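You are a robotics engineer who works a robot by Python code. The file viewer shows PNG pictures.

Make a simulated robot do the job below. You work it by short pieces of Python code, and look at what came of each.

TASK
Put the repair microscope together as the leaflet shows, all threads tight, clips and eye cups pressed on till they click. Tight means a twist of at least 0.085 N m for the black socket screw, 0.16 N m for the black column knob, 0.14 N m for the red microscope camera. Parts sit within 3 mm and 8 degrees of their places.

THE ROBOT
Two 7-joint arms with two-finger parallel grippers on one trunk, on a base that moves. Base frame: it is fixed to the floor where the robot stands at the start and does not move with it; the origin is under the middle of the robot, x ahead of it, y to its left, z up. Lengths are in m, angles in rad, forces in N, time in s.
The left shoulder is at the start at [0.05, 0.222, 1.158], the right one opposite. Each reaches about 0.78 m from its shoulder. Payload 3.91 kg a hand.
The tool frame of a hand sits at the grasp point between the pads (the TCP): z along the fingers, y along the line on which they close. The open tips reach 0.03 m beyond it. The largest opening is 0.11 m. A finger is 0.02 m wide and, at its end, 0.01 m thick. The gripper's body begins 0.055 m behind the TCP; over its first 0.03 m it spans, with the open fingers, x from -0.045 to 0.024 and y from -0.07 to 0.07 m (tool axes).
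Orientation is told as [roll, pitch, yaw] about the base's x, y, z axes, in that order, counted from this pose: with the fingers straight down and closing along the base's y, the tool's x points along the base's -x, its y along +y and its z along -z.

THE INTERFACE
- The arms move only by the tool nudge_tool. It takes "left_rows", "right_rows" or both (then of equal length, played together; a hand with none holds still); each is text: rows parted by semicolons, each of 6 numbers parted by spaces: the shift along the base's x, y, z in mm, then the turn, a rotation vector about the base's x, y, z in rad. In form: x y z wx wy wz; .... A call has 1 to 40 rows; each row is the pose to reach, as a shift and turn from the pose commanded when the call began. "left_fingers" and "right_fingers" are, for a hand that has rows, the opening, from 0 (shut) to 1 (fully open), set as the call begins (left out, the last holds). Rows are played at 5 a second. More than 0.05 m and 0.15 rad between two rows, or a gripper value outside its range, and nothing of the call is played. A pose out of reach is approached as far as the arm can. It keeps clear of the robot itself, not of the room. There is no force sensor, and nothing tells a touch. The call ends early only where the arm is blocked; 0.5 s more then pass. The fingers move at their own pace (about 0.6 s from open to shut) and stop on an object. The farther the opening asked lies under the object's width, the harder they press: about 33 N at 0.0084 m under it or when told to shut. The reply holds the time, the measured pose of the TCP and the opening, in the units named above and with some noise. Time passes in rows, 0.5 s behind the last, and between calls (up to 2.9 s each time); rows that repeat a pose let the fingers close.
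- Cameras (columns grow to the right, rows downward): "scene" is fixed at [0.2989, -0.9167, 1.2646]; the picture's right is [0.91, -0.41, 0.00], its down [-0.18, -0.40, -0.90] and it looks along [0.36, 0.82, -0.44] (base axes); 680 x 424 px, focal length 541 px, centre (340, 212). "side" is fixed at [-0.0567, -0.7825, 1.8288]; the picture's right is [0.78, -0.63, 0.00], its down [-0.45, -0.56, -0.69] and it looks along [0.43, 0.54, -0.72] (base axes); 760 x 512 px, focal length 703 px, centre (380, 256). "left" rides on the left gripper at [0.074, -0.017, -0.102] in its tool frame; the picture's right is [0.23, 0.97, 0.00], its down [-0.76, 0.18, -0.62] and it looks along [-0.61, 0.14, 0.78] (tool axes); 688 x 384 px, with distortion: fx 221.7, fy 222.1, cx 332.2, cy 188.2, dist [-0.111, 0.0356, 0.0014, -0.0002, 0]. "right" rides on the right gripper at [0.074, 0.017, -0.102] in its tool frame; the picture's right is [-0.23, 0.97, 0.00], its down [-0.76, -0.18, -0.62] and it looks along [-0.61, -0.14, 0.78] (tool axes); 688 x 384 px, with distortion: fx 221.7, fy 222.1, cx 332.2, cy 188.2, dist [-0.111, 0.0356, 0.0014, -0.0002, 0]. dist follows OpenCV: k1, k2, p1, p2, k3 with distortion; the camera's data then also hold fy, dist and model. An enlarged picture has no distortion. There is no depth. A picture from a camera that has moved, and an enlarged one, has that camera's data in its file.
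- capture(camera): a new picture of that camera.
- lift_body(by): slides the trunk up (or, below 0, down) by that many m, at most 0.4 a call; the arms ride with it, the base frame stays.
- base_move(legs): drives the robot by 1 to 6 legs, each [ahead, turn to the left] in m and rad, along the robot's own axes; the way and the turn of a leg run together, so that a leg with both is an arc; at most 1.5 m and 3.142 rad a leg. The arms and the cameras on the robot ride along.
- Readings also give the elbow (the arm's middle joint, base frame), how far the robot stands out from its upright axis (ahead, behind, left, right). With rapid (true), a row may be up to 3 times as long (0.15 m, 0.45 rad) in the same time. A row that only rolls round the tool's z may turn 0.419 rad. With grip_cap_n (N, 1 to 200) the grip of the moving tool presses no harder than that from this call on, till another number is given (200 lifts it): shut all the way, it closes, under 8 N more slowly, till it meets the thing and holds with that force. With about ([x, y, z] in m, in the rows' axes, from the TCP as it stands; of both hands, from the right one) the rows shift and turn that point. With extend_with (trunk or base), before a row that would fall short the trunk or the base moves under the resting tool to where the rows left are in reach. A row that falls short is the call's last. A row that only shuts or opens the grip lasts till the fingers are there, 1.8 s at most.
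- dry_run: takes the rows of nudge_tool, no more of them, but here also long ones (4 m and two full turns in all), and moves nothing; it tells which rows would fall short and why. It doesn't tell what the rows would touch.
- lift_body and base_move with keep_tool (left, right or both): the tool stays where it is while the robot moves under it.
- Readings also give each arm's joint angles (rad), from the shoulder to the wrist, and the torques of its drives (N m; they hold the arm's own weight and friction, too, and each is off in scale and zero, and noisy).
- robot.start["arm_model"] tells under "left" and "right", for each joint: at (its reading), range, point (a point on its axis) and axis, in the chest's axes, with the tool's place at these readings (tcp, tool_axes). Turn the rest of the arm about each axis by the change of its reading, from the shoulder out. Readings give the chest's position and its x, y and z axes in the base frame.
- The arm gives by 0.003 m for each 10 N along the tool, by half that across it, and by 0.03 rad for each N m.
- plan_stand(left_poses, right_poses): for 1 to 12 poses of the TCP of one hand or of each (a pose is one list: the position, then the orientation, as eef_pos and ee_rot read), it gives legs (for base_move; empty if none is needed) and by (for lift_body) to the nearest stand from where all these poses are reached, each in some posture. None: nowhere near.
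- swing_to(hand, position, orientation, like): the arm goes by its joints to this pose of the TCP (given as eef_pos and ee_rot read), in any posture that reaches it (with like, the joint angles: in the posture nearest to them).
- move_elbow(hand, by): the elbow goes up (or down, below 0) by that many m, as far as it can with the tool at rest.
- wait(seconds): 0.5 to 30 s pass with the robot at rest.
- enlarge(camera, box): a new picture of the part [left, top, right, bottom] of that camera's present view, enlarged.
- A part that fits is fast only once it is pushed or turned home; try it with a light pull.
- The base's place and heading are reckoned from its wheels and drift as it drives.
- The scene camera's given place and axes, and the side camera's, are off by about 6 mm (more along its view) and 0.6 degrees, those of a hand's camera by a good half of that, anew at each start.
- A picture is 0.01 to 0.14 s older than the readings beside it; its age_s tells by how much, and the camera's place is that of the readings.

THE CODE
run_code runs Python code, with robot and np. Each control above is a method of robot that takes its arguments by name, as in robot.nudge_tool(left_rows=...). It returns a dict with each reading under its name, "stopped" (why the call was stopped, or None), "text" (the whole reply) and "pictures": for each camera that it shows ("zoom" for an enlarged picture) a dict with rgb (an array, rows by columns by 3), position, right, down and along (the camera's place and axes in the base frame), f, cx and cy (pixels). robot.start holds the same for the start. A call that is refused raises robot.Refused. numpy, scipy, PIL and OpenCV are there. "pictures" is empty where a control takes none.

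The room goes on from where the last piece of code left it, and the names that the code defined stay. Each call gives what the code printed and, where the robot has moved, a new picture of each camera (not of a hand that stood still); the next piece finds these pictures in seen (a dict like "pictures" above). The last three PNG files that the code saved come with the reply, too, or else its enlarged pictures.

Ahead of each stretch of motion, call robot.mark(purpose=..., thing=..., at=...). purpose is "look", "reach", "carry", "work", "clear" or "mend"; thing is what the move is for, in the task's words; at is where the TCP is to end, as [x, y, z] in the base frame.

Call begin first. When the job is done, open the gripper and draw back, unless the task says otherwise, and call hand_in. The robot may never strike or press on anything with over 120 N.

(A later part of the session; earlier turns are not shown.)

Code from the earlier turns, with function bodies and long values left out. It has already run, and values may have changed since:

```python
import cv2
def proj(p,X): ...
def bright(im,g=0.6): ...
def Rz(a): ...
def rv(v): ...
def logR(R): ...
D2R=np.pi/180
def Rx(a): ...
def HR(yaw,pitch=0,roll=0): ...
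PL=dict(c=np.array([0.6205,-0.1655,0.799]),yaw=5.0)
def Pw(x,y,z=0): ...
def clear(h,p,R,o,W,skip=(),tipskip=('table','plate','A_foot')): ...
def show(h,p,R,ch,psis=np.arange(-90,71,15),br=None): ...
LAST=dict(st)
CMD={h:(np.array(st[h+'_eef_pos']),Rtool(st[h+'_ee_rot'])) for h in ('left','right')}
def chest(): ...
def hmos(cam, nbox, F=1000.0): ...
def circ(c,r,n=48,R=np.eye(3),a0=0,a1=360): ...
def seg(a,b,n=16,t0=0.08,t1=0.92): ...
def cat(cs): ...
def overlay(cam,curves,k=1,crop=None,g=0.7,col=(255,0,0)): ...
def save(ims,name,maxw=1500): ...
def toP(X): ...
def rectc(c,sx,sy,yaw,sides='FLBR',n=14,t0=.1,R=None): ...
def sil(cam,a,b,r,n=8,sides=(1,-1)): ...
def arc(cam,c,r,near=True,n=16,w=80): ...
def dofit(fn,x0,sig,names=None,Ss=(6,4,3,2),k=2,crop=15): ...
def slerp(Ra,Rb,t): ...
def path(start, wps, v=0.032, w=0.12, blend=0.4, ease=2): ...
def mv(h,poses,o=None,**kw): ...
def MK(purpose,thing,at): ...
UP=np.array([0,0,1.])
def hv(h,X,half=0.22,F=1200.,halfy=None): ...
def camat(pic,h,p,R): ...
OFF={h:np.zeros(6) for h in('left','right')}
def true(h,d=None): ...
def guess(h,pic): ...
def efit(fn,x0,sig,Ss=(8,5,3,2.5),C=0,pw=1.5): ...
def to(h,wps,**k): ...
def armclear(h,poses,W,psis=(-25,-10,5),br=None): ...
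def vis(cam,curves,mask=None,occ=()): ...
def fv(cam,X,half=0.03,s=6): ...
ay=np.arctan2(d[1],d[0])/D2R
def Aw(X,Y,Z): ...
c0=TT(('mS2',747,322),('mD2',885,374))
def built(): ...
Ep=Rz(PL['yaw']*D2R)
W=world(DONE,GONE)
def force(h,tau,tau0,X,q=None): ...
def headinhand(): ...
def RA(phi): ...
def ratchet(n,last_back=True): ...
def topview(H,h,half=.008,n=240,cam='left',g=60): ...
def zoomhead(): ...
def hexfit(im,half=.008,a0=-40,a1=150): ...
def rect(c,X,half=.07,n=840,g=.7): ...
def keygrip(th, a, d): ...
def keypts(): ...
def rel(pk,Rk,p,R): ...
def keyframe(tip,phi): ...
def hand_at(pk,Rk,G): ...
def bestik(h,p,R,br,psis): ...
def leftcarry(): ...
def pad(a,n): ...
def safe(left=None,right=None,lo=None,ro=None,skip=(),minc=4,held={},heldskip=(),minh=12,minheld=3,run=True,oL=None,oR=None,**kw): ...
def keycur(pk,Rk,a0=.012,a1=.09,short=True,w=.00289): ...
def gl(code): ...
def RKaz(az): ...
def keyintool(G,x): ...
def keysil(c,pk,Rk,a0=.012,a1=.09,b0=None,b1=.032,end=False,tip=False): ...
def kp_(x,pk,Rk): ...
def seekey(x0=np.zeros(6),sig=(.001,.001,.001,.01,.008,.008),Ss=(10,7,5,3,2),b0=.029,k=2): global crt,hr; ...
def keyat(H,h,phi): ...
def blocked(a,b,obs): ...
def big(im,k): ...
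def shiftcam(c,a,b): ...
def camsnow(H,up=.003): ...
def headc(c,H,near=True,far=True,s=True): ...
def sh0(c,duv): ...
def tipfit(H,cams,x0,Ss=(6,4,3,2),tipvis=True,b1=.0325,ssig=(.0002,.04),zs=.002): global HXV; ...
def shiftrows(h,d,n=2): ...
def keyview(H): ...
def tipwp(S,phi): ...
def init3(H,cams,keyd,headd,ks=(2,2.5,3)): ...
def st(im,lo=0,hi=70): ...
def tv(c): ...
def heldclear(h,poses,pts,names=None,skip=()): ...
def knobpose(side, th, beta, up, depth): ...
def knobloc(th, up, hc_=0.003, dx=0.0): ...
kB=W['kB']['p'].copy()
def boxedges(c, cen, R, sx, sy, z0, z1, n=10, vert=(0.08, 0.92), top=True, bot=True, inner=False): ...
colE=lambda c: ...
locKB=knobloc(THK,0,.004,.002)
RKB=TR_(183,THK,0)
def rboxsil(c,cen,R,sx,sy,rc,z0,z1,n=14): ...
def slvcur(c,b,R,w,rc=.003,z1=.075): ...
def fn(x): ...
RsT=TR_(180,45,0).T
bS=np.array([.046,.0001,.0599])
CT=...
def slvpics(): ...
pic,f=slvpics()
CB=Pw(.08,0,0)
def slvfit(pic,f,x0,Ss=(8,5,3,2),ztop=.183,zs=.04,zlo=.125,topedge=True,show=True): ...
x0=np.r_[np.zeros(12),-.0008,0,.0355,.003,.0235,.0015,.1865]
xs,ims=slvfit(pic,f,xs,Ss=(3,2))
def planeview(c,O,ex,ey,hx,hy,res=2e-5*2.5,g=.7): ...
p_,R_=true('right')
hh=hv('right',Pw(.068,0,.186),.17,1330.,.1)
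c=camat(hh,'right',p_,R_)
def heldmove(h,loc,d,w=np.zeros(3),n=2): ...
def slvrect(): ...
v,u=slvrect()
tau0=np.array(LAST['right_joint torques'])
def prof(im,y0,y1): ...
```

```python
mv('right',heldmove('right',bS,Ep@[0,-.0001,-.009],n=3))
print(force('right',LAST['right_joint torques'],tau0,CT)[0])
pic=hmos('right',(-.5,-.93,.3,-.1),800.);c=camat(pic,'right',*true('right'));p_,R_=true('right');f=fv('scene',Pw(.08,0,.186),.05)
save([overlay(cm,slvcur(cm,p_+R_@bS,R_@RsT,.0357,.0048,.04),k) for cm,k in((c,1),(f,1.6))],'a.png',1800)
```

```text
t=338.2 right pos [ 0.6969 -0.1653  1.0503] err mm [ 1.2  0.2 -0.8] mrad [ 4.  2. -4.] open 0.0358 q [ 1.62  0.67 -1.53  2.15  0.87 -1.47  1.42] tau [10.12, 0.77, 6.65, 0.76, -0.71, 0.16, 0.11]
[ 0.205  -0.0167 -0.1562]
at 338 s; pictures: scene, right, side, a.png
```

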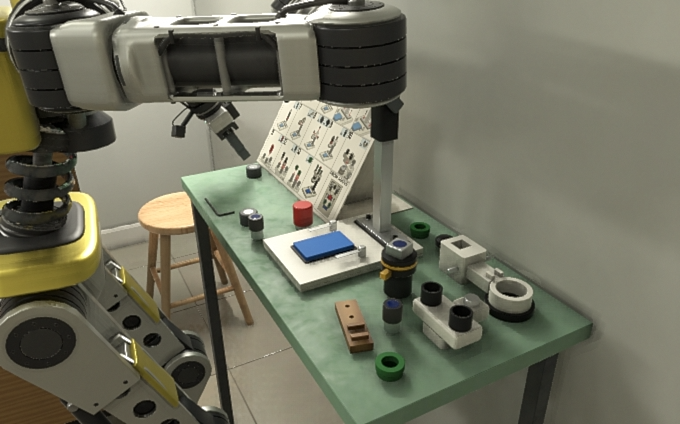

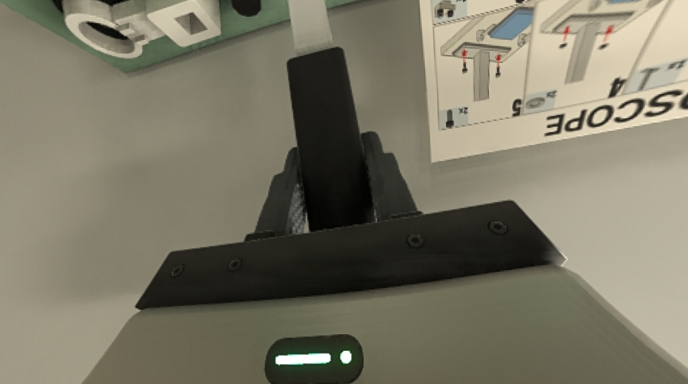

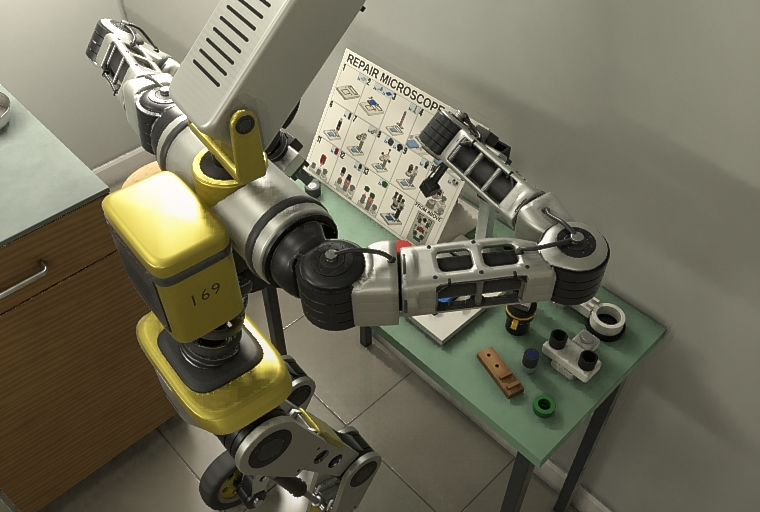

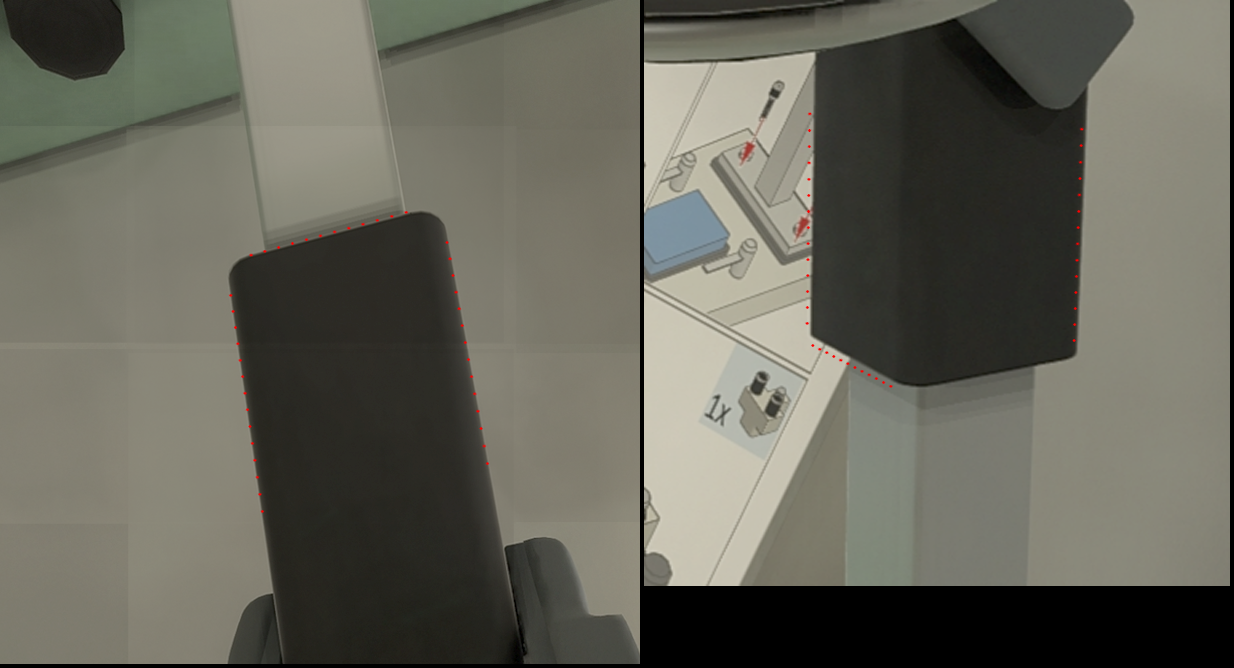

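```python
p,R=CMD['right'];ps=path(CMD['right'],[(p-UP*.1705,R)],v=.017,ease=2.5)
ok=safe(right=ps,skip=('A_stud',))
p_,R_=true('right');print(toP(p_+R_@bS))
pic=hmos('right',(-.6,-.93,.4,-.1),900.);c=camat(pic,'right',p_,R_);f=fv('scene',Pw(.08,0,.02),.05)
save([overlay(cm,slvcur(cm,p_+R_@bS,R_@RsT,.0357,.0048,.04),k) for cm,k in((c,1),(f,1.6))],'a.png',1800)
```

```text
right 13 rows; clear 5.4 ('tip', 'A_column') row 4.0; 
hands 302 row 13; every row is in reach
t=341.1 right pos [ 0.6955 -0.1645  0.881 ] err mm [-0.2  1.   0.4] mrad [ 4.  2. -4.] open 0.0358 q [ 1.3   0.63 -1.77  2.03  0.39 -1.28  1.59] tau [9.27, 0.32, 6.04, 2.26, -0.57, 0.02, 0.1]
[ 0.08   -0.001   0.0075]
at 341 s; pictures: scene, right, side, a.png
```

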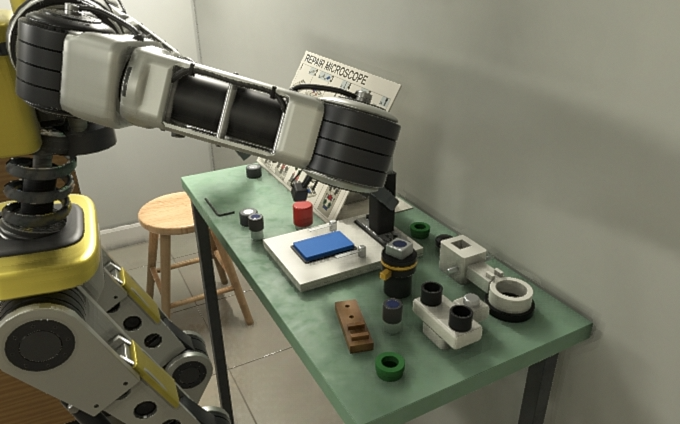

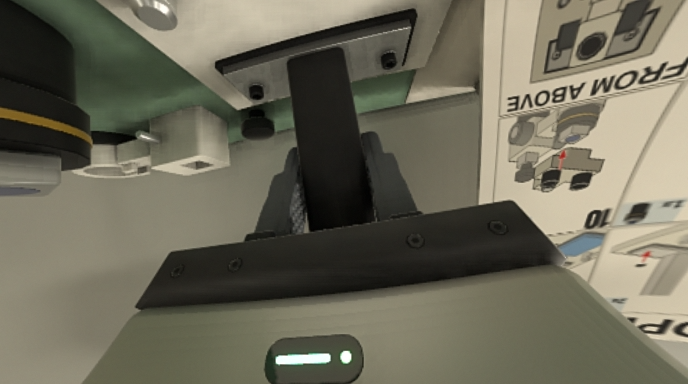

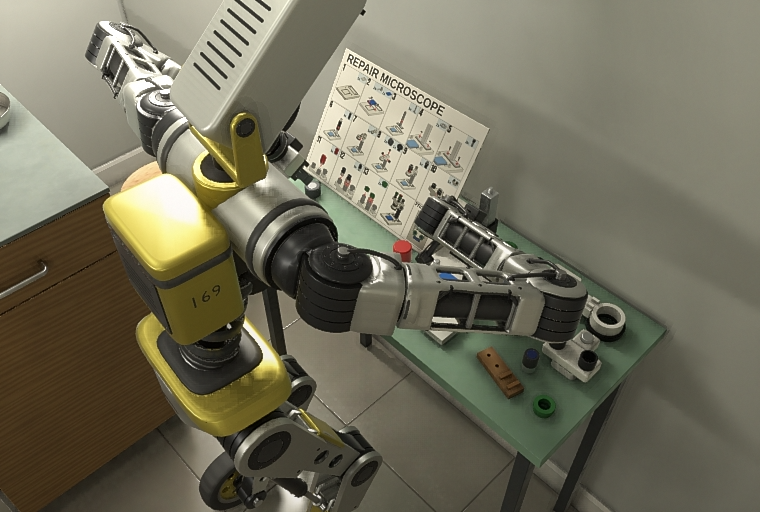

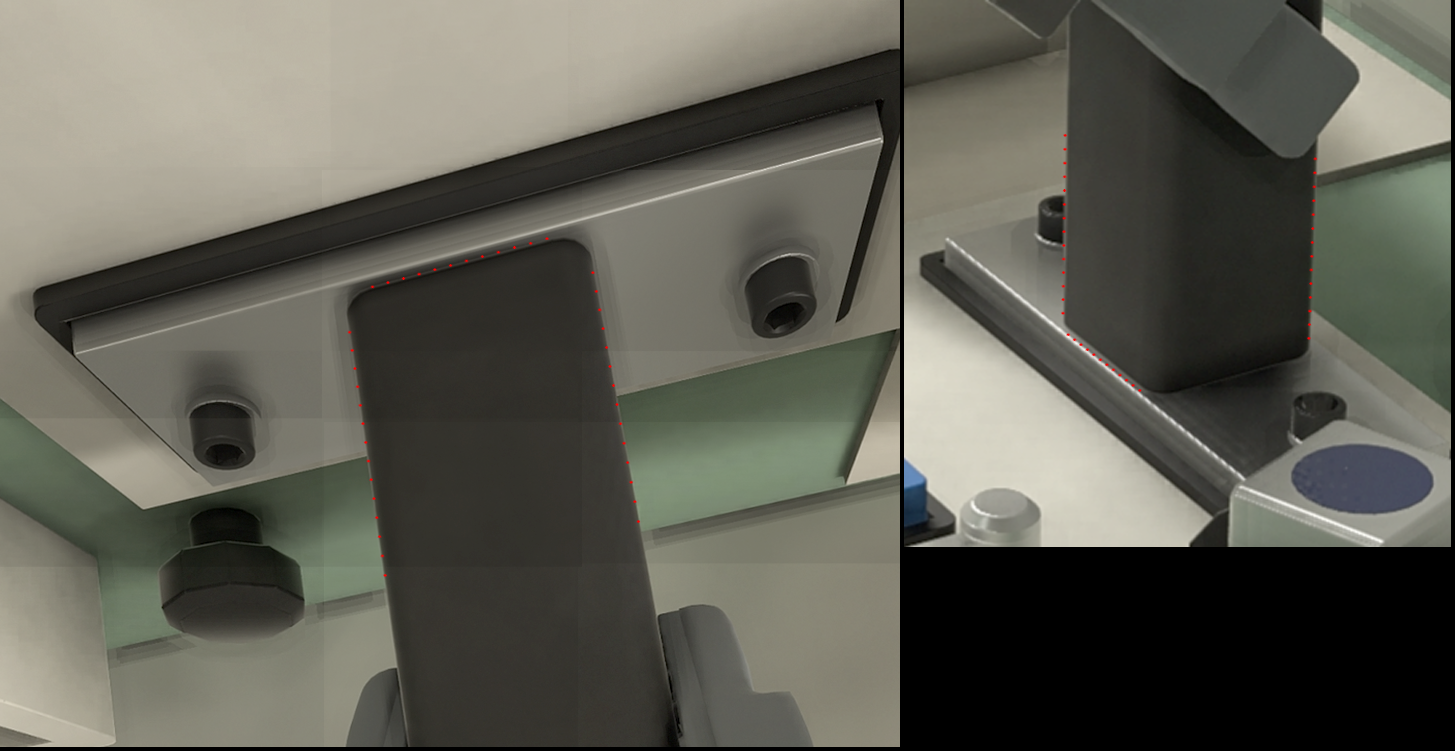

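```python
f0=fv('scene',Pw(.08,0,.02),.035);tau0=np.array(LAST['right_joint torques'])
MK('work','black sleeve, press home',true('right')[0]-UP*.003)
mv('right',shiftrows('right',-UP*.003,1))
f1=fv('scene',Pw(.08,0,.02),.035);print(force('right',LAST['right_joint torques'],tau0,Pw(.08,0,.07))[0])
d=np.clip(128+3*(f1['rgb'].astype(int)-f0['rgb']),0,255).astype(np.uint8)
save([big(bright(f0['rgb']),2),big(bright(f1['rgb']),2),big(d,2)],'a.png',1800)
```

```text
t=341.4 right pos [ 0.6955 -0.1644  0.881 ] err mm [-0.2  1.1  3.4] mrad [ 3.  2. -3.] open 0.0358 q [ 1.3   0.63 -1.77  2.02  0.39 -1.28  1.59] tau [7.16, 0.18, 4.7, 1.66, 0.11, 0.26, 0.07]
[-1.1333 -1.1403  5.6231]
at 341 s; pictures: scene, side, a.png
```

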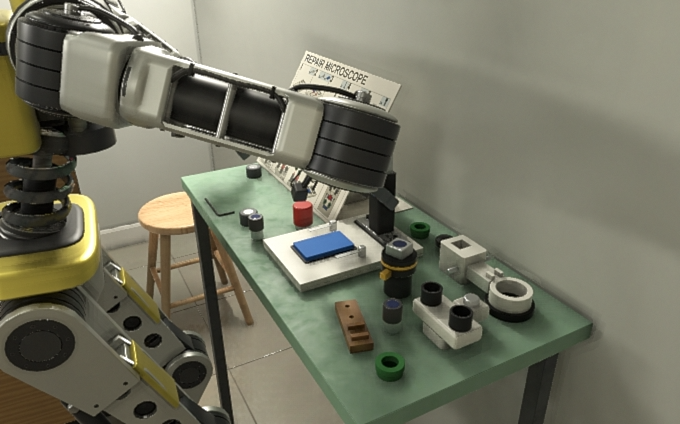

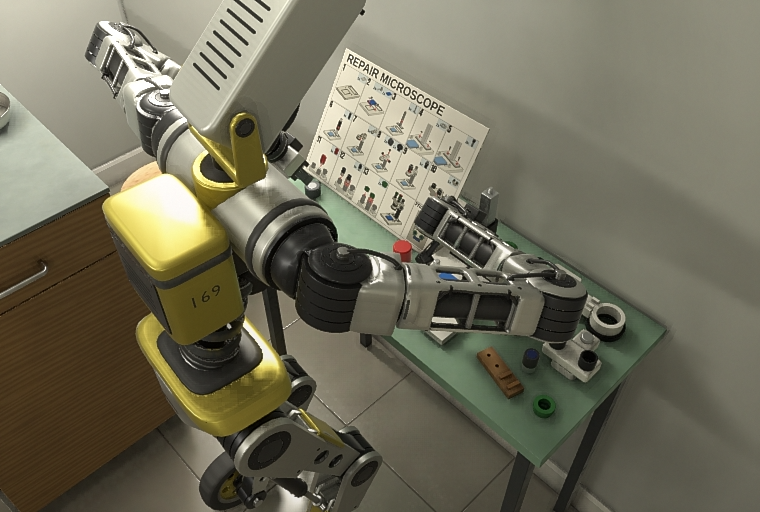

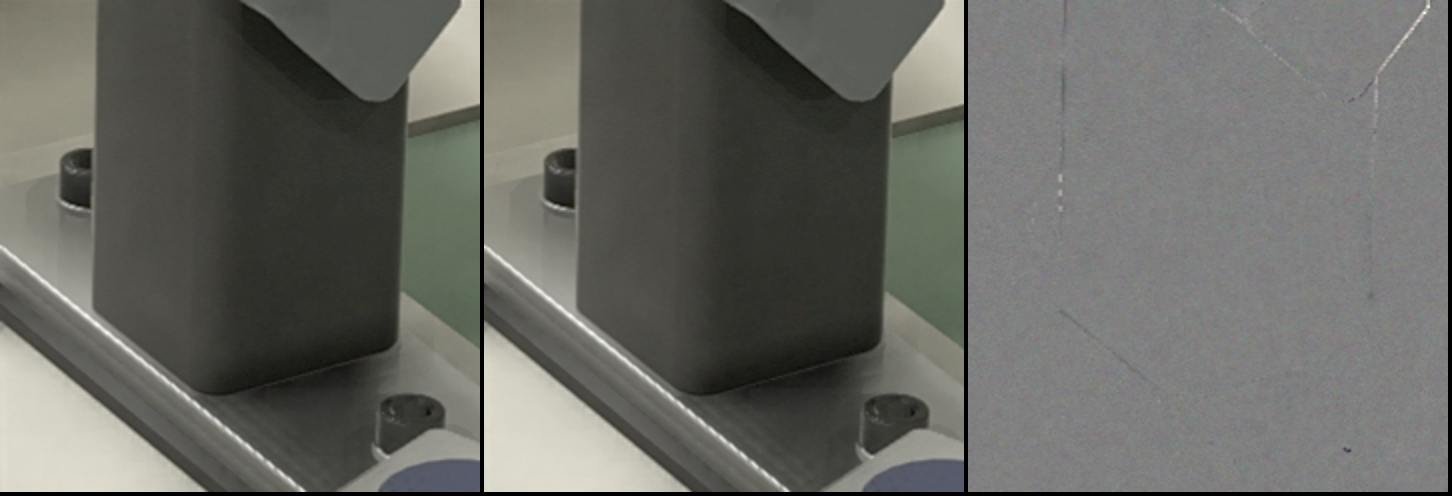

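```python
B=built();W['A_sleeve']=B['sleeve'];ch=chest()
print({k:W[k] for k in('armblk','armbar','armring','armpins')})
for yw in (ay,ay+180):
    R=HR(yw);p=Aw(-.052,0,.040);print('pick',yw,clear('right',p,R,.05,W,('armbar',)));show('right',p,R,ch,np.arange(-30,31,15),-1)
    R=HR(yw-ay+PL['yaw'])
    for z in(.159,.24):
        p=Pw(.028,0,z);print('place',z,clear('right',p,R,.05,W));show('right',p,R,ch,np.arange(-30,31,15),-1)
```

```text
{'armblk': {'k': 'box', 'p': array([ 0.7777, -0.3082,  0.8039]), 'R': array([[-0.0815, -0.9967,  0.    ],
       [ 0.9967, -0.0815,  0.    ],
       [ 0.    ,  0.    ,  1.    ]]), 'h': array([0.0302, 0.0242, 0.025 ])}, 'armbar': {'k': 'box', 'p': array([ 0.7822, -0.3633,  0.8064]), 'R': array([[-0.0815, -0.9967,  0.    ],
       [ 0.9967, -0.0815,  0.    ],
       [ 0.    ,  0.    ,  1.    ]]), 'h': array([0.0255, 0.017 , 0.0155])}, 'armring': {'k': 'cyl', 'p': array([ 0.7866, -0.4169,  0.7959]), 'R': array([[1., 0., 0.],
       [0., 1., 0.],
       [0., 0., 1.]]), 'h': array([0.035, 0.017])}, 'armpins': {'k': 'box', 'p': array([ 0.7792, -0.327 ,  0.8049]), 'R': array([[-0.0815, -0.9967,  0.    ],
       [ 0.9967, -0.0815,  0.    ],
       [ 0.    ,  0.    ,  1.    ]]), 'h': array([0.004, 0.043, 0.004])}}
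pick 94.67385571126637 (np.float64(3.7), 'finger', 'armblk')
   0.46 6 -29 [ 1.02  0.53 -0.96  0.99  1.01 -1.55 -1.33] [ 0.5  -0.43  1.03]
   0.57 6 -15 [ 1.14  0.58 -1.26  0.99  1.24 -1.43 -1.27] [ 0.51 -0.44  1.05]
   0.7 6 0 [ 1.29  0.6  -1.57  0.99  1.46 -1.31 -1.25] [ 0.52 -0.45  1.09]
   0.68 3 15 [ 1.43  0.58 -1.88  0.99  1.69 -1.18 -1.25] [ 0.53 -0.44  1.12]
   0.38 3 29 [ 1.56  0.53 -2.18  0.99  1.94 -1.06 -1.28] [ 0.54 -0.43  1.14]
place 0.159 (np.float64(27.5), 'tip', 'A_sleeve')
   0.05 6 -29 [ 1.11  0.44 -1.02  1.76  1.2  -1.96  1.05] [ 0.52 -0.4   1.04]
   0.24 6 -15 [ 1.32  0.52 -1.28  1.76  1.38 -1.76  1.11] [ 0.53 -0.42  1.09]
   0.45 6 0 [ 1.54  0.55 -1.57  1.76  1.55 -1.56  1.14] [ 0.54 -0.43  1.15]
   0.65 6 15 [ 1.77  0.52 -1.86  1.76  1.71 -1.36  1.12] [ 0.54 -0.42  1.2 ]
   0.44 3 29 [ 1.98  0.44 -2.12  1.76  1.89 -1.16  1.07] [ 0.53 -0.4   1.26]
place 0.24 (np.float64(41.0), 'tip', 'A_column')
   0.17 6 -15 [ 1.53  0.51 -1.28  1.73  1.58 -1.84  1.14] [ 0.54 -0.42  1.15]
   0.37 6 0 [ 1.75  0.54 -1.57  1.73  1.74 -1.64  1.12] [ 0.53 -0.43  1.2 ]
   0.57 6 15 [ 1.98  0.51 -1.86  1.73  1.91 -1.44  1.07] [ 0.52 -0.42  1.26]
   0.44 3 29 [ 2.18  0.43 -2.12  1.73  2.09 -1.26  0.98] [ 0.51 -0.4   1.31]
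pick 274.67385571126636 (np.float64(3.7), 'finger', 'armblk')
   0.46 6 -29 [ 1.02  0.53 -0.96  0.99  1.01 -1.55  1.81] [ 0.5  -0.43  1.03]
   0.57 6 -15 [ 1.14  0.58 -1.26  0.99  1.24 -1.43  1.87] [ 0.51 -0.44  1.05]
   0.7 6 0 [ 1.29  0.6  -1.57  0.99  1.46 -1.31  1.9 ] [ 0.52 -0.45  1.09]
   0.68 3 15 [ 1.43  0.58 -1.88  0.99  1.69 -1.18  1.89] [ 0.53 -0.44  1.12]
   0.38 3 29 [ 1.56  0.53 -2.18  0.99  1.94 -1.06  1.86] [ 0.54 -0.43  1.14]
place 0.159 (np.float64(27.5), 'tip', 'A_sleeve')
   0.05 6 -29 [ 1.11  0.44 -1.02  1.76  1.2  -1.96 -2.09] [ 0.52 -0.4   1.04]
   0.24 6 -15 [ 1.32  0.52 -1.28  1.76  1.38 -1.76 -2.03] [ 0.53 -0.42  1.09]
   0.45 6 0 [ 1.54  0.55 -1.57  1.76  1.55 -1.56 -2.01] [ 0.54 -0.43  1.15]
   0.65 6 15 [ 1.77  0.52 -1.86  1.76  1.71 -1.36 -2.02] [ 0.54 -0.42  1.2 ]
   0.44 3 29 [ 1.98  0.44 -2.12  1.76  1.89 -1.16 -2.07] [ 0.53 -0.4   1.26]
place 0.24 (np.float64(41.0), 'tip', 'A_column')
   0.17 6 -15 [ 1.53  0.51 -1.28  1.73  1.58 -1.84 -2.  ] [ 0.54 -0.42  1.15]
   0.37 6 0 [ 1.75  0.54 -1.57  1.73  1.74 -1.64 -2.02] [ 0.53 -0.43  1.2 ]
   0.57 6 15 [ 1.98  0.51 -1.86  1.73  1.91 -1.44 -2.07] [ 0.52 -0.42  1.26]
   0.44 3 29 [ 2.18  0.43 -2.12  1.73  2.09 -1.26 -2.16] [ 0.51 -0.4   1.31]
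at 341 s; pictures: none, as the robot has not moved
```

```python
hl=hv('left',kB+UP*.012,.2,1330.,.17);OFF['left']=guess('left',hl);print(OFF['left']*1000);c=camat(hl,'left',*true('left'))
def knobcur(c,b,ax=UP,r=.018,H=.024,rw=.010,R=None):
    R=np.eye(3) if R is None else R
    return [circ(b+ax*H,rw,24,R),sil(c,b+ax*.003,b+ax*(H-.004),r,8)]
save([overlay(c,knobcur(c,kB)+[arc(c,kB,.018),circ(kB+UP*.024,.016)],2)],'a.png')
```

```text
[ 0.295  -1.0903  1.4073  7.0776  2.7182  4.783 ]
at 341 s; pictures: a.png
```

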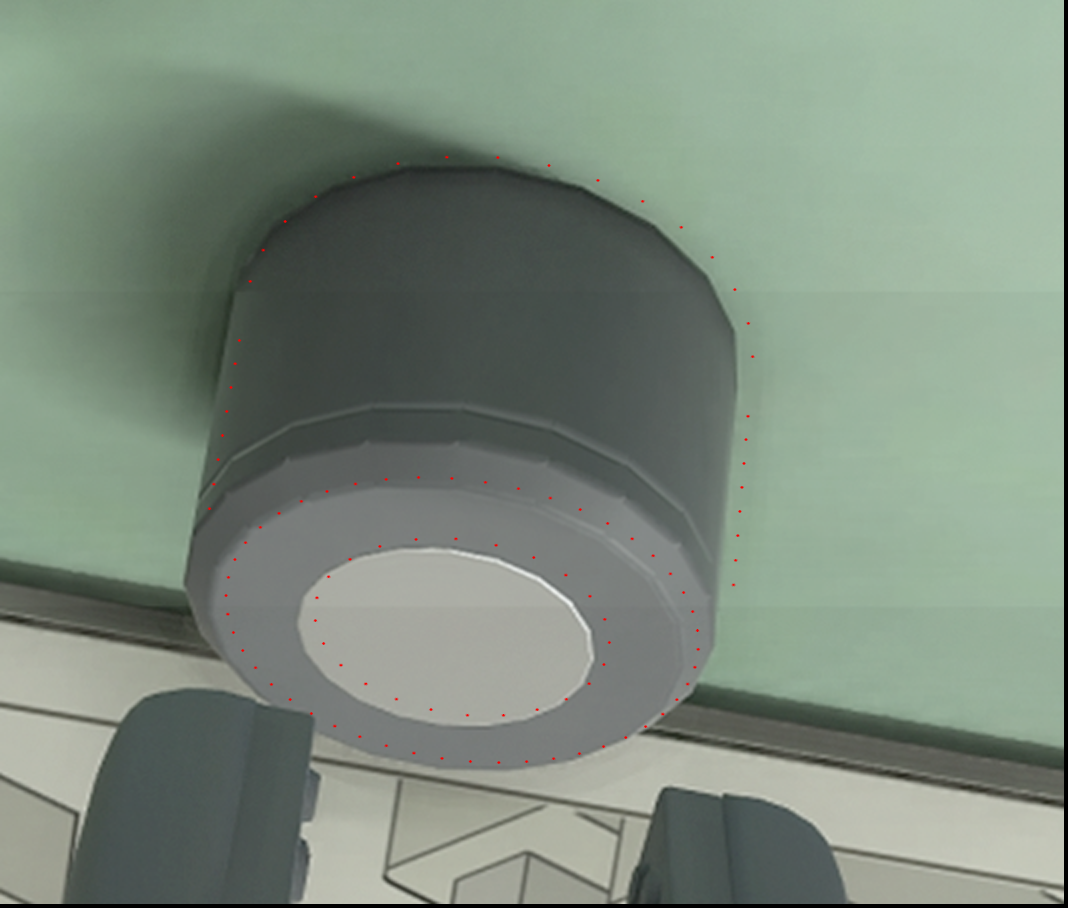

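```python
x,im=dofit(lambda x:[(c,cat(knobcur(c,kB+x[:3],r=x[3],H=x[4],rw=x[5])+[arc(c,kB+x[:3],x[3])]))],[0.0007,-.001,0,.0179,.0241,.0099],[.002,.002,.0004,.0003,.0004,.0003],'x y z r H rw',Ss=(10,6,4,2));save(im,'a.png')
kBm=kB+x[:3];pKB=kBm-RKB@locKB
L_all=to('left',[(pKB-RKB[:,2]*.028,RKB),(pKB,RKB)],v=.012,ease=1.5)
p0,R0r=true('right');RA=HR(ay);pA=Aw(-.053,0,.041)
Ra=to('right',[(p0-R0r[:,2]*.05-Ep[:,0]*.005,R0r),(np.array([.675,-.235,.965]),slerp(R0r,RA,.35)),(np.array([.755,-.335,.935]),slerp(R0r,RA,.9)),(pA+UP*.052,RA)],v=.032,w=.135)
print(len(L_all),len(Ra));armclear('right',Ra[::3],W,psis=(-10,5))
L_all=[CMD['left']]*3+L_all
safe(left=L_all,right=Ra,lo=.056,ro=.056,skip=('kB',),run=False)
```

```text
{'inl': 0.96, 'rms': 0.35} x=0.0010 y=-0.0008 z=0.0001 r=0.0180 H=0.0243 rw=0.0101
6 18
arm {-10: ((49, 'wall', 5), (0.28, 4, 1)), 5: ((49, 'wall', 5), (0.28, 4, 1))}
left 18 rows; clear 19.9 ('tip', 'leaf') row 9.0; 
right 18 rows; clear 4.7 ('tip', 'A_sleeve') row 3.5; 
hands 301 row 2; every row is in reach
checked only
at 341 s; pictures: scene, side, a.png
```

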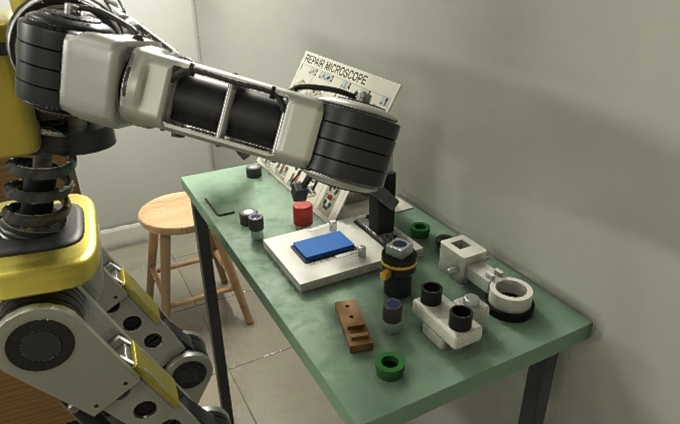

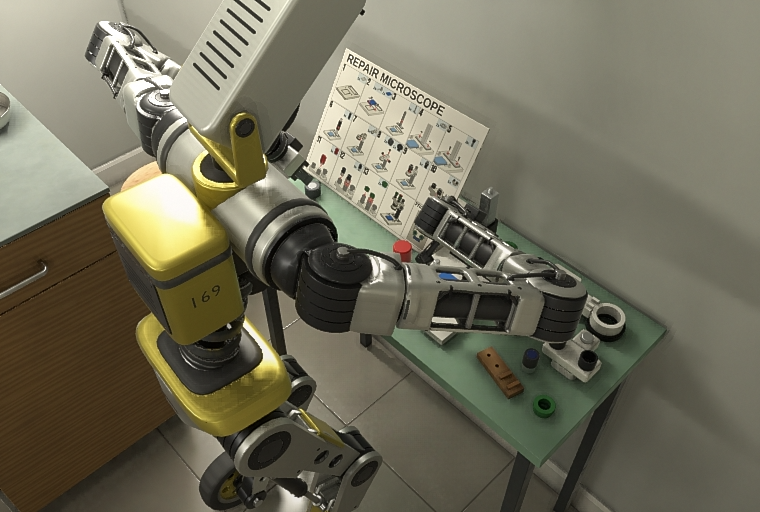

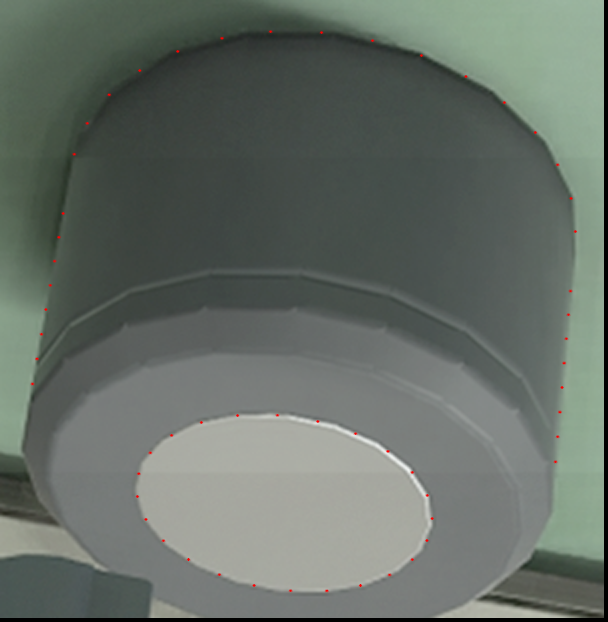

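```python
MK('clear','black sleeve',true('right')[0])
mv('right',shiftrows('right',UP*.0025,1),.056)
p0,R0r=true('right')
Ra=to('right',[(p0-R0r[:,2]*.064,R0r),(np.array([.675,-.238,.968]),slerp(R0r,RA,.35)),(np.array([.755,-.335,.935]),slerp(R0r,RA,.9)),(pA+UP*.052,RA)],v=.032,w=.135,blend=.3)
MK('reach','microscope arm; left focus knob',pA)
ok=safe(left=L_all,right=Ra,lo=.056,ro=.056,skip=('kB',),minc=6)
if ok:
    hl=hv('left',kB+UP*.012,.25,1200.,.22);cl=camat(hl,'left',*true('left'))
    pic=hmos('right',(-.6,-.9,.6,.15),900.)
    save([overlay(cl,knobcur(cl,kBm)+[arc(cl,kBm,.018)],1),bright(pic['rgb'])],'a.png',1800)
```

```text
t=342.2 right pos [ 0.6962 -0.1654  0.8799] err mm [ 0.5  0.1 -0.2] mrad [ 3.  2. -3.] open 0.0558 q [ 1.3   0.63 -1.77  2.02  0.39 -1.28  1.59] tau [9.71, 1.19, 6.16, 2.62, -0.58, -0.02, 0.13]
left 18 rows; clear 19.9 ('tip', 'leaf') row 9.0; 
right 18 rows; clear 7.9 ('tip', 'A_sleeve') row 3.5; 
hands 302 row 2; every row is in reach
t=346.2 left pos [0.571  0.234  0.8133] err mm [ 0.6 -0.7  0.7] mrad [5. 0. 7.] open 0.0557 q [ 1.34  1.35 -2.11  2.25 -2.76  0.9  -1.66] tau [5.84, 2.46, 4.23, 2.27, -0.41, -0.01, 0.1]
t=346.2 right pos [ 0.7826 -0.3536  0.8735] err mm [0.9 2.4 0.3] mrad [ 2. -0.  0.] open 0.0558 q [ 1.5   0.64 -1.81  1.08  1.66 -1.3  -1.21] tau [13.28, 0.86, 5.57, 0.63, 0.04, 0.07, 0.13]
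at 346 s; pictures: scene, right, left, side, a.png
```

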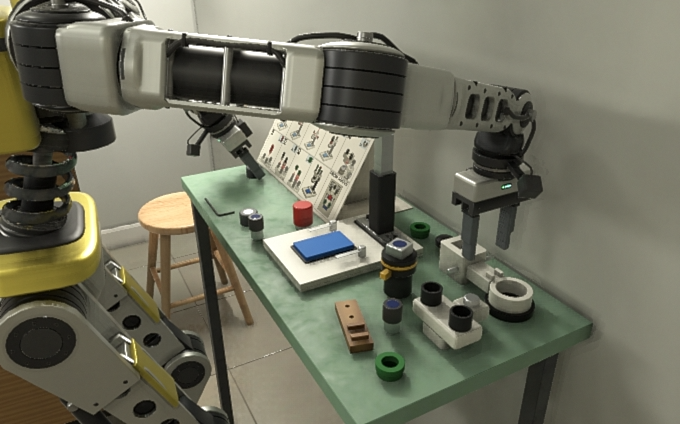

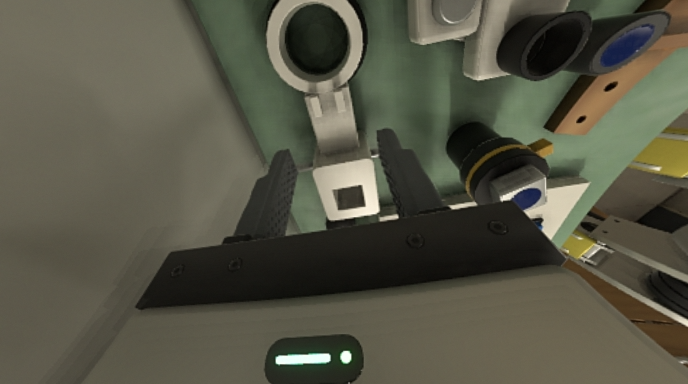

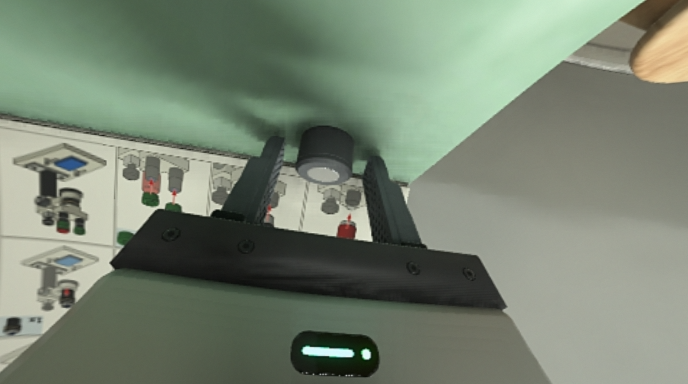

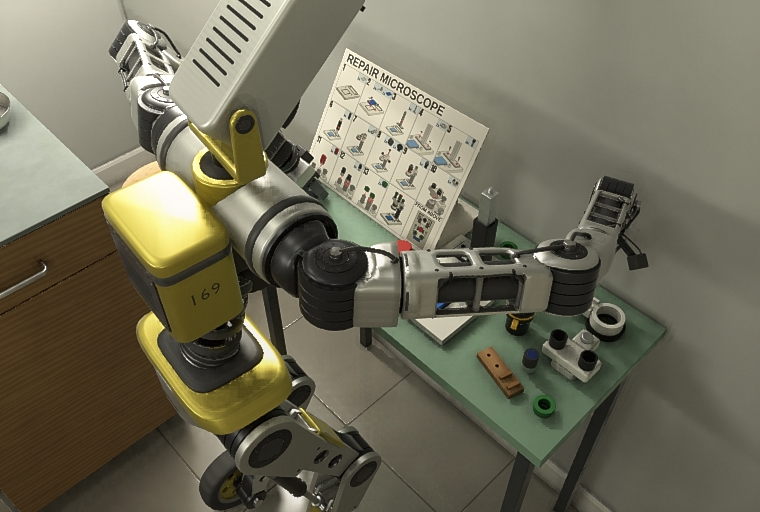

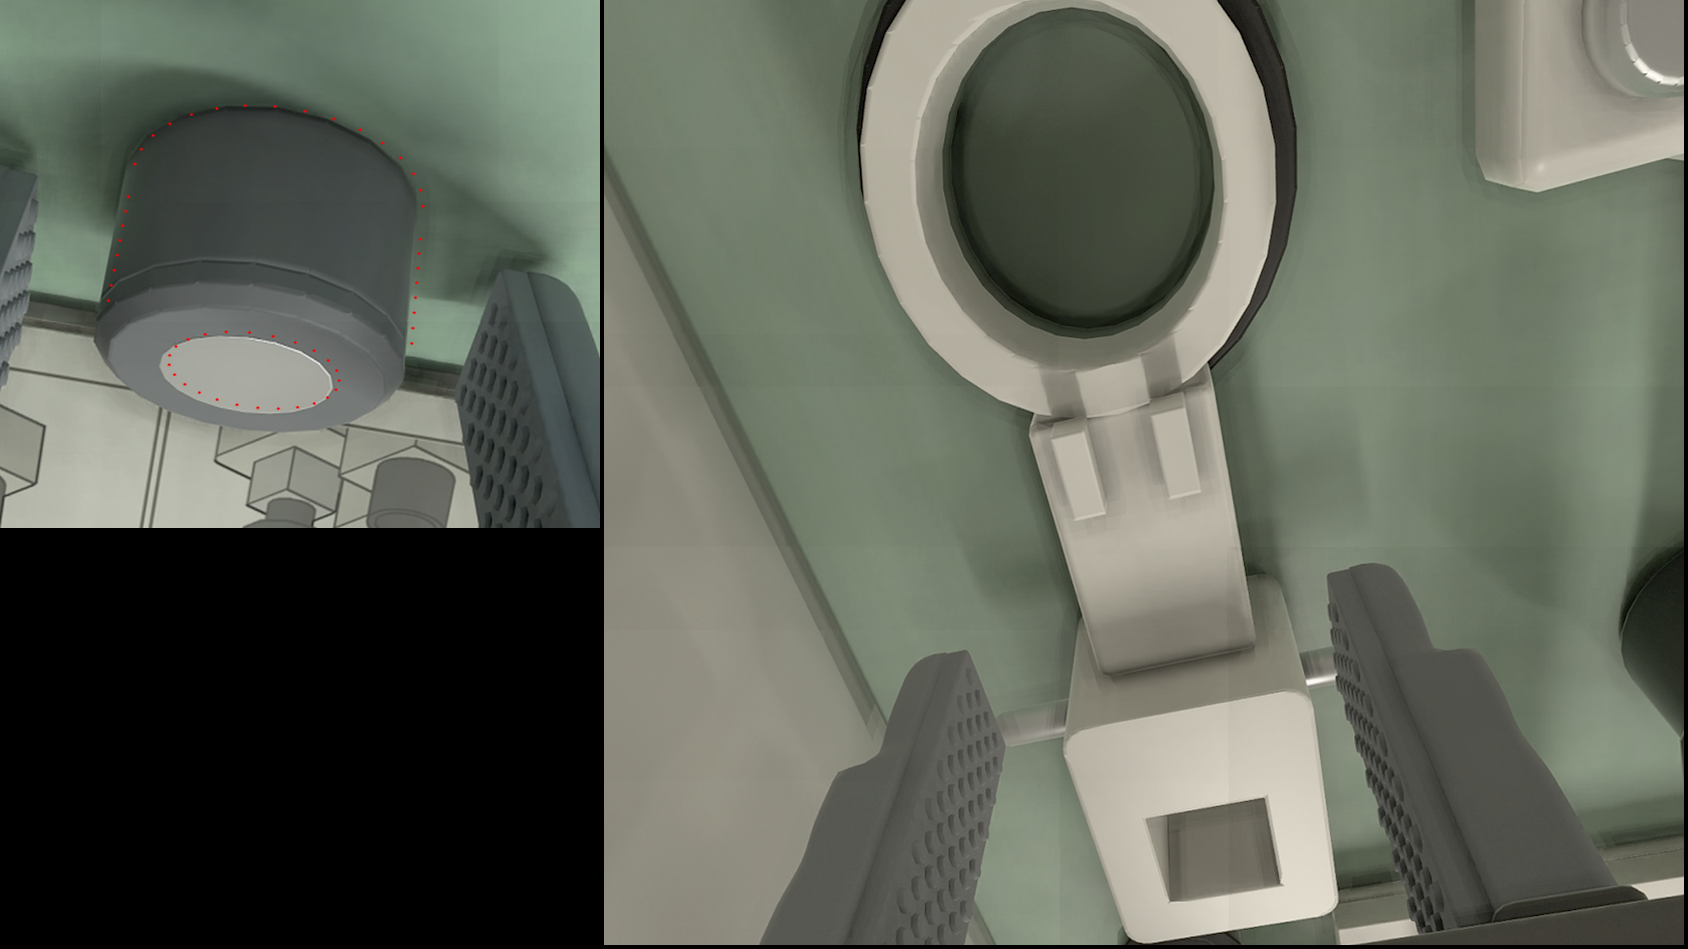

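```python
OFF['right']=guess('right',pic);print(OFF['right']*1000)
AM=dict(ri=.0223,ro=.0305,zr=.034,xr=-.115,hole=.0244,zb=.05,xf=-.036,xb=.024,wb=.048,wbar=.032,zbar=.036)
def armcur(c,o,R,M=AM,hole=True,ring=True,bar=True,block=True,x1=-.040):
    P=lambda x,y,z:o+R@[x,y,z];cs=[]
    if ring: cs+=[circ(P(M['xr'],0,M['zr']),M['ri'],40,R,a0=35,a1=325),circ(P(M['xr'],0,M['zr']),M['ro'],40,R,a0=45,a1=315)]
    if hole: cs+=[rectc(P(0,0,M['zb']),M['hole'],M['hole'],0,'FLBR',8,.1,R)]
    if bar: cs+=[seg(P(-.082,s_*M['wbar']/2,M['zbar']-.0005),P(x1,s_*M['wbar']/2,M['zbar']-.0005),12,0,1) for s_ in(1,-1)]
    if block: cs+=[rectc(P((M['xf']+M['xb'])/2,0,M['zb']-.0002),M['xb']-M['xf'],M['wb'],0,'FLBR',10,.15,R)]
    return cs
c=camat(pic,'right',*true('right'));fs=fv('scene',Aw(-.06,0,.03),.11,5);gs=fv('side',Aw(-.06,0,.03),.11,5)
save([overlay(cm,armcur(cm,Aw(0,0,0),Rz(ay*D2R)),1,30) for cm in(c,fs,gs)],'a.png',1800)
```

```text
[ 0.0285  1.6785 -0.1854  0.7259 -0.4239  2.6687]
at 346 s; pictures: a.png
```

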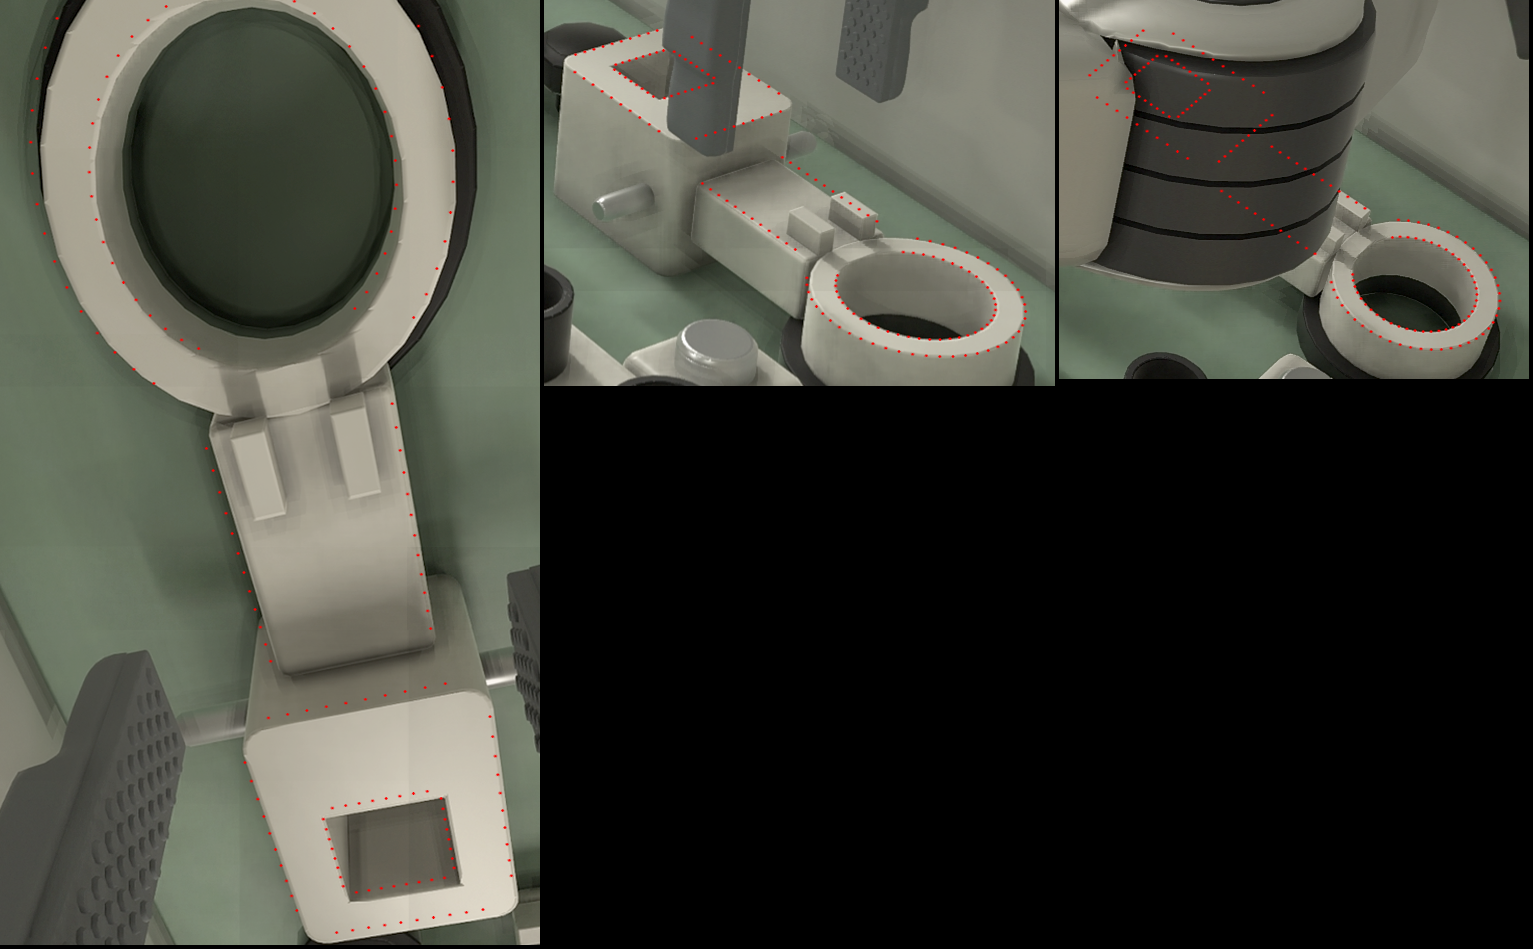

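```python
keys=['ri','ro','zr','hole','xf','xb','wb','wbar','zbar','zb'];d0=OFF['right'].copy();oA=Aw(0,0,0);RAa=Rz(ay*D2R)
def fn(x):
    M=dict(AM);M.update(zip(keys,x[6:16]));c=camat(pic,'right',*true('right',x[:6]));P=lambda X,Y,Z:oA+RAa@[X,Y,Z];f2=shiftcam(fs,*x[16:18])
    o1=cat(armcur(c,oA,RAa,M));ok=proj(c0,o1[0]*0+sel0)[:,1]>8
    o2=cat([circ(P(M['xr'],0,M['zr']),M['ri'],30,RAa,a0=35,a1=325),circ(P(M['xr'],0,M['zr']),M['ro'],30,RAa,a0=45,a1=315),seg(P(M['xf'],M['wb']/2,M['zb']),P(M['xb'],M['wb']/2,M['zb']),10,.35,.9),seg(P(M['xb'],M['wb']/2,M['zb']),P(M['xb'],-M['wb']/2,M['zb']),8,.1,.7),
      seg(P(M['xf'],-M['wb']/2,M['zb']),P(M['xb'],-M['wb']/2,M['zb']),6,.1,.45),seg(P(-M['hole']/2,M['hole']/2,M['zb']),P(M['hole']/2,M['hole']/2,M['zb']),6),seg(P(M['hole']/2,M['hole']/2,M['zb']),P(M['hole']/2,-M['hole']/2,M['zb']),6),seg(P(-.07,M['wbar']/2,M['zbar']),P(-.04,M['wbar']/2,M['zbar']),8),seg(P(-.055,-M['wbar']/2,M['zbar']),P(-.04,-M['wbar']/2,M['zbar']),4)])
    return [(c,(o1[0][ok],o1[1][ok])),(f2,o2)]
c0=c;sel0=cat(armcur(c,oA,RAa))[0]
x0=np.r_[d0+np.r_[.001,-.0015,0,0,0,0],[AM[k] for k in keys],0,0];x0[6+8]=.0345
sig=[.002]*3+[.003]*3+[.0005,.0007,.001,.0004,.001,.001,.001,.001,.0015,.0003,.001,.001]
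x,im=dofit(fn,x0,sig,'dx dy dz rx ry rz '+' '.join(keys)+' s1 s2',Ss=(10,7,5,3,2),k=1,crop=30)
x,im=dofit(fn,x,sig,'dx dy dz rx ry rz '+' '.join(keys)+' s1 s2',Ss=(4,3,2),k=1,crop=30);save([im[0],big(im[1],2)],'a.png',1800)
```

```text
{'inl': 0.95, 'rms': 0.33} dx=0.0008 dy=0.0006 dz=-0.0015 rx=-0.0003 ry=-0.0006 rz=0.0026 ri=0.0223 ro=0.0299 zr=0.0340 hole=0.0245 xf=-0.0359 xb=0.0242 wb=0.0481 wbar=0.0320 zbar=0.0330 zb=0.0501 s1=-0.0001 s2=-0.0001
{'inl': 0.95, 'rms': 0.33} dx=0.0008 dy=0.0006 dz=-0.0015 rx=-0.0010 ry=-0.0007 rz=0.0025 ri=0.0223 ro=0.0299 zr=0.0340 hole=0.0245 xf=-0.0359 xb=0.0242 wb=0.0481 wbar=0.0320 zbar=0.0329 zb=0.0501 s1=-0.0001 s2=-0.0001
at 346 s; pictures: a.png
```

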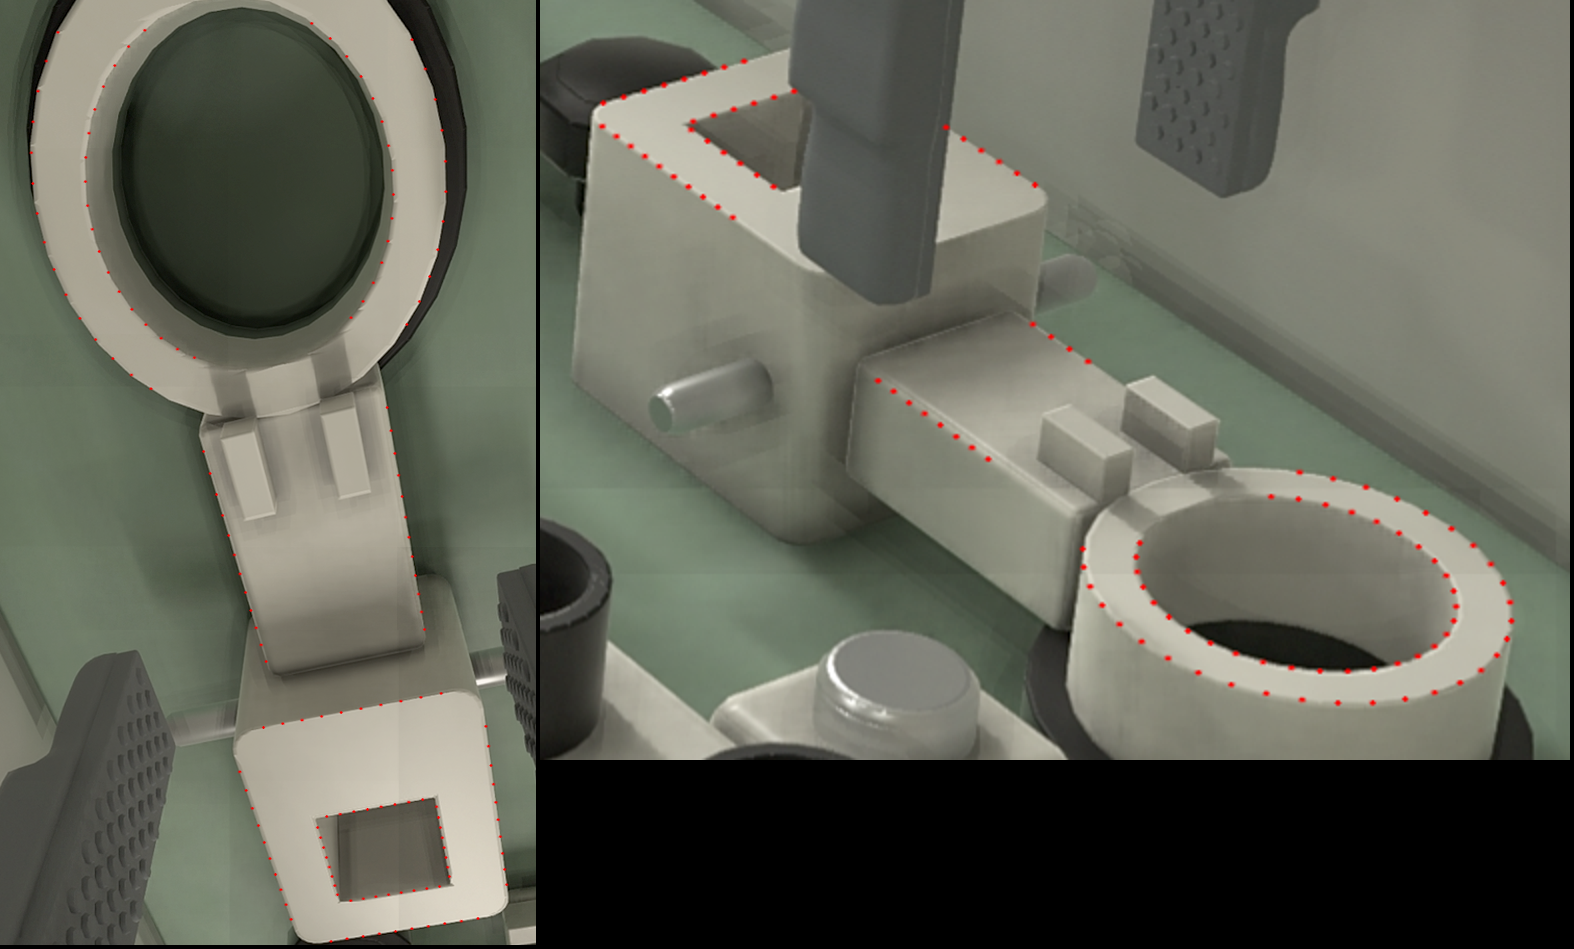

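```python
OFF['right']=x[:6].copy();AM.update(zip(keys,x[6:16]));picA0=pic;poseA0=true('right')
xk,im=dofit(lambda x:[(cl,cat(knobcur(cl,kBm+x[:3],r=.018,H=.0243,rw=.0101)+[arc(cl,kBm+x[:3],.018)]))],[0.0003,-.0009,0],[.002,.002,.001],'x y z',Ss=(8,5,3,2))
pA=Aw(-.053,0,.040);Ra=to('right',[(pA,RA)],v=.018,ease=1.5)
La=shiftrows('left',xk[:3]*[1,.8,0],len(Ra))
ok=safe(left=La,right=Ra,skip=('kB','armbar'),minc=3)
pic=hmos('right',(-.6,-.95,.6,.15),700.);c=camat(pic,'right',*true('right'))
hl=hv('left',kB+UP*.012,.25,1200.,.22);cl=camat(hl,'left',*true('left'))
save([overlay(c,armcur(c,oA,RAa,hole=False),1),overlay(cl,knobcur(cl,kBm+xk[:3])+[arc(cl,kBm+xk[:3],.018)],1)],'a.png',1800)
```

```text
{'inl': 0.82, 'rms': 0.36} x=-0.0004 y=-0.0009 z=0.0007
left 5 rows; clear 19.9 ('tip', 'leaf') row 0.5; 
right 5 rows; clear 5.8 ('finger', 'armblk') row 4.0; 
hands 527 row 5; every row is in reach
t=347.5 left pos [0.5714 0.233  0.8141] err mm [ 1.4 -1.   1.5] mrad [5. 0. 7.] open 0.0557 q [ 1.35  1.34 -2.11  2.26 -2.76  0.91 -1.66] tau [6.14, 1.86, 4.46, 1.91, -0.42, -0.04, 0.08]
t=347.5 right pos [ 0.7806 -0.3557  0.8201] err mm [-0.1 -0.2 -0.3] mrad [-2. -3.  2.] open 0.0558 q [ 1.42  0.59 -1.85  1.    1.66 -1.19 -1.24] tau [13.3, 0.81, 5.33, 0.34, 0.04, 0.06, 0.07]
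at 348 s; pictures: scene, right, side, a.png
```

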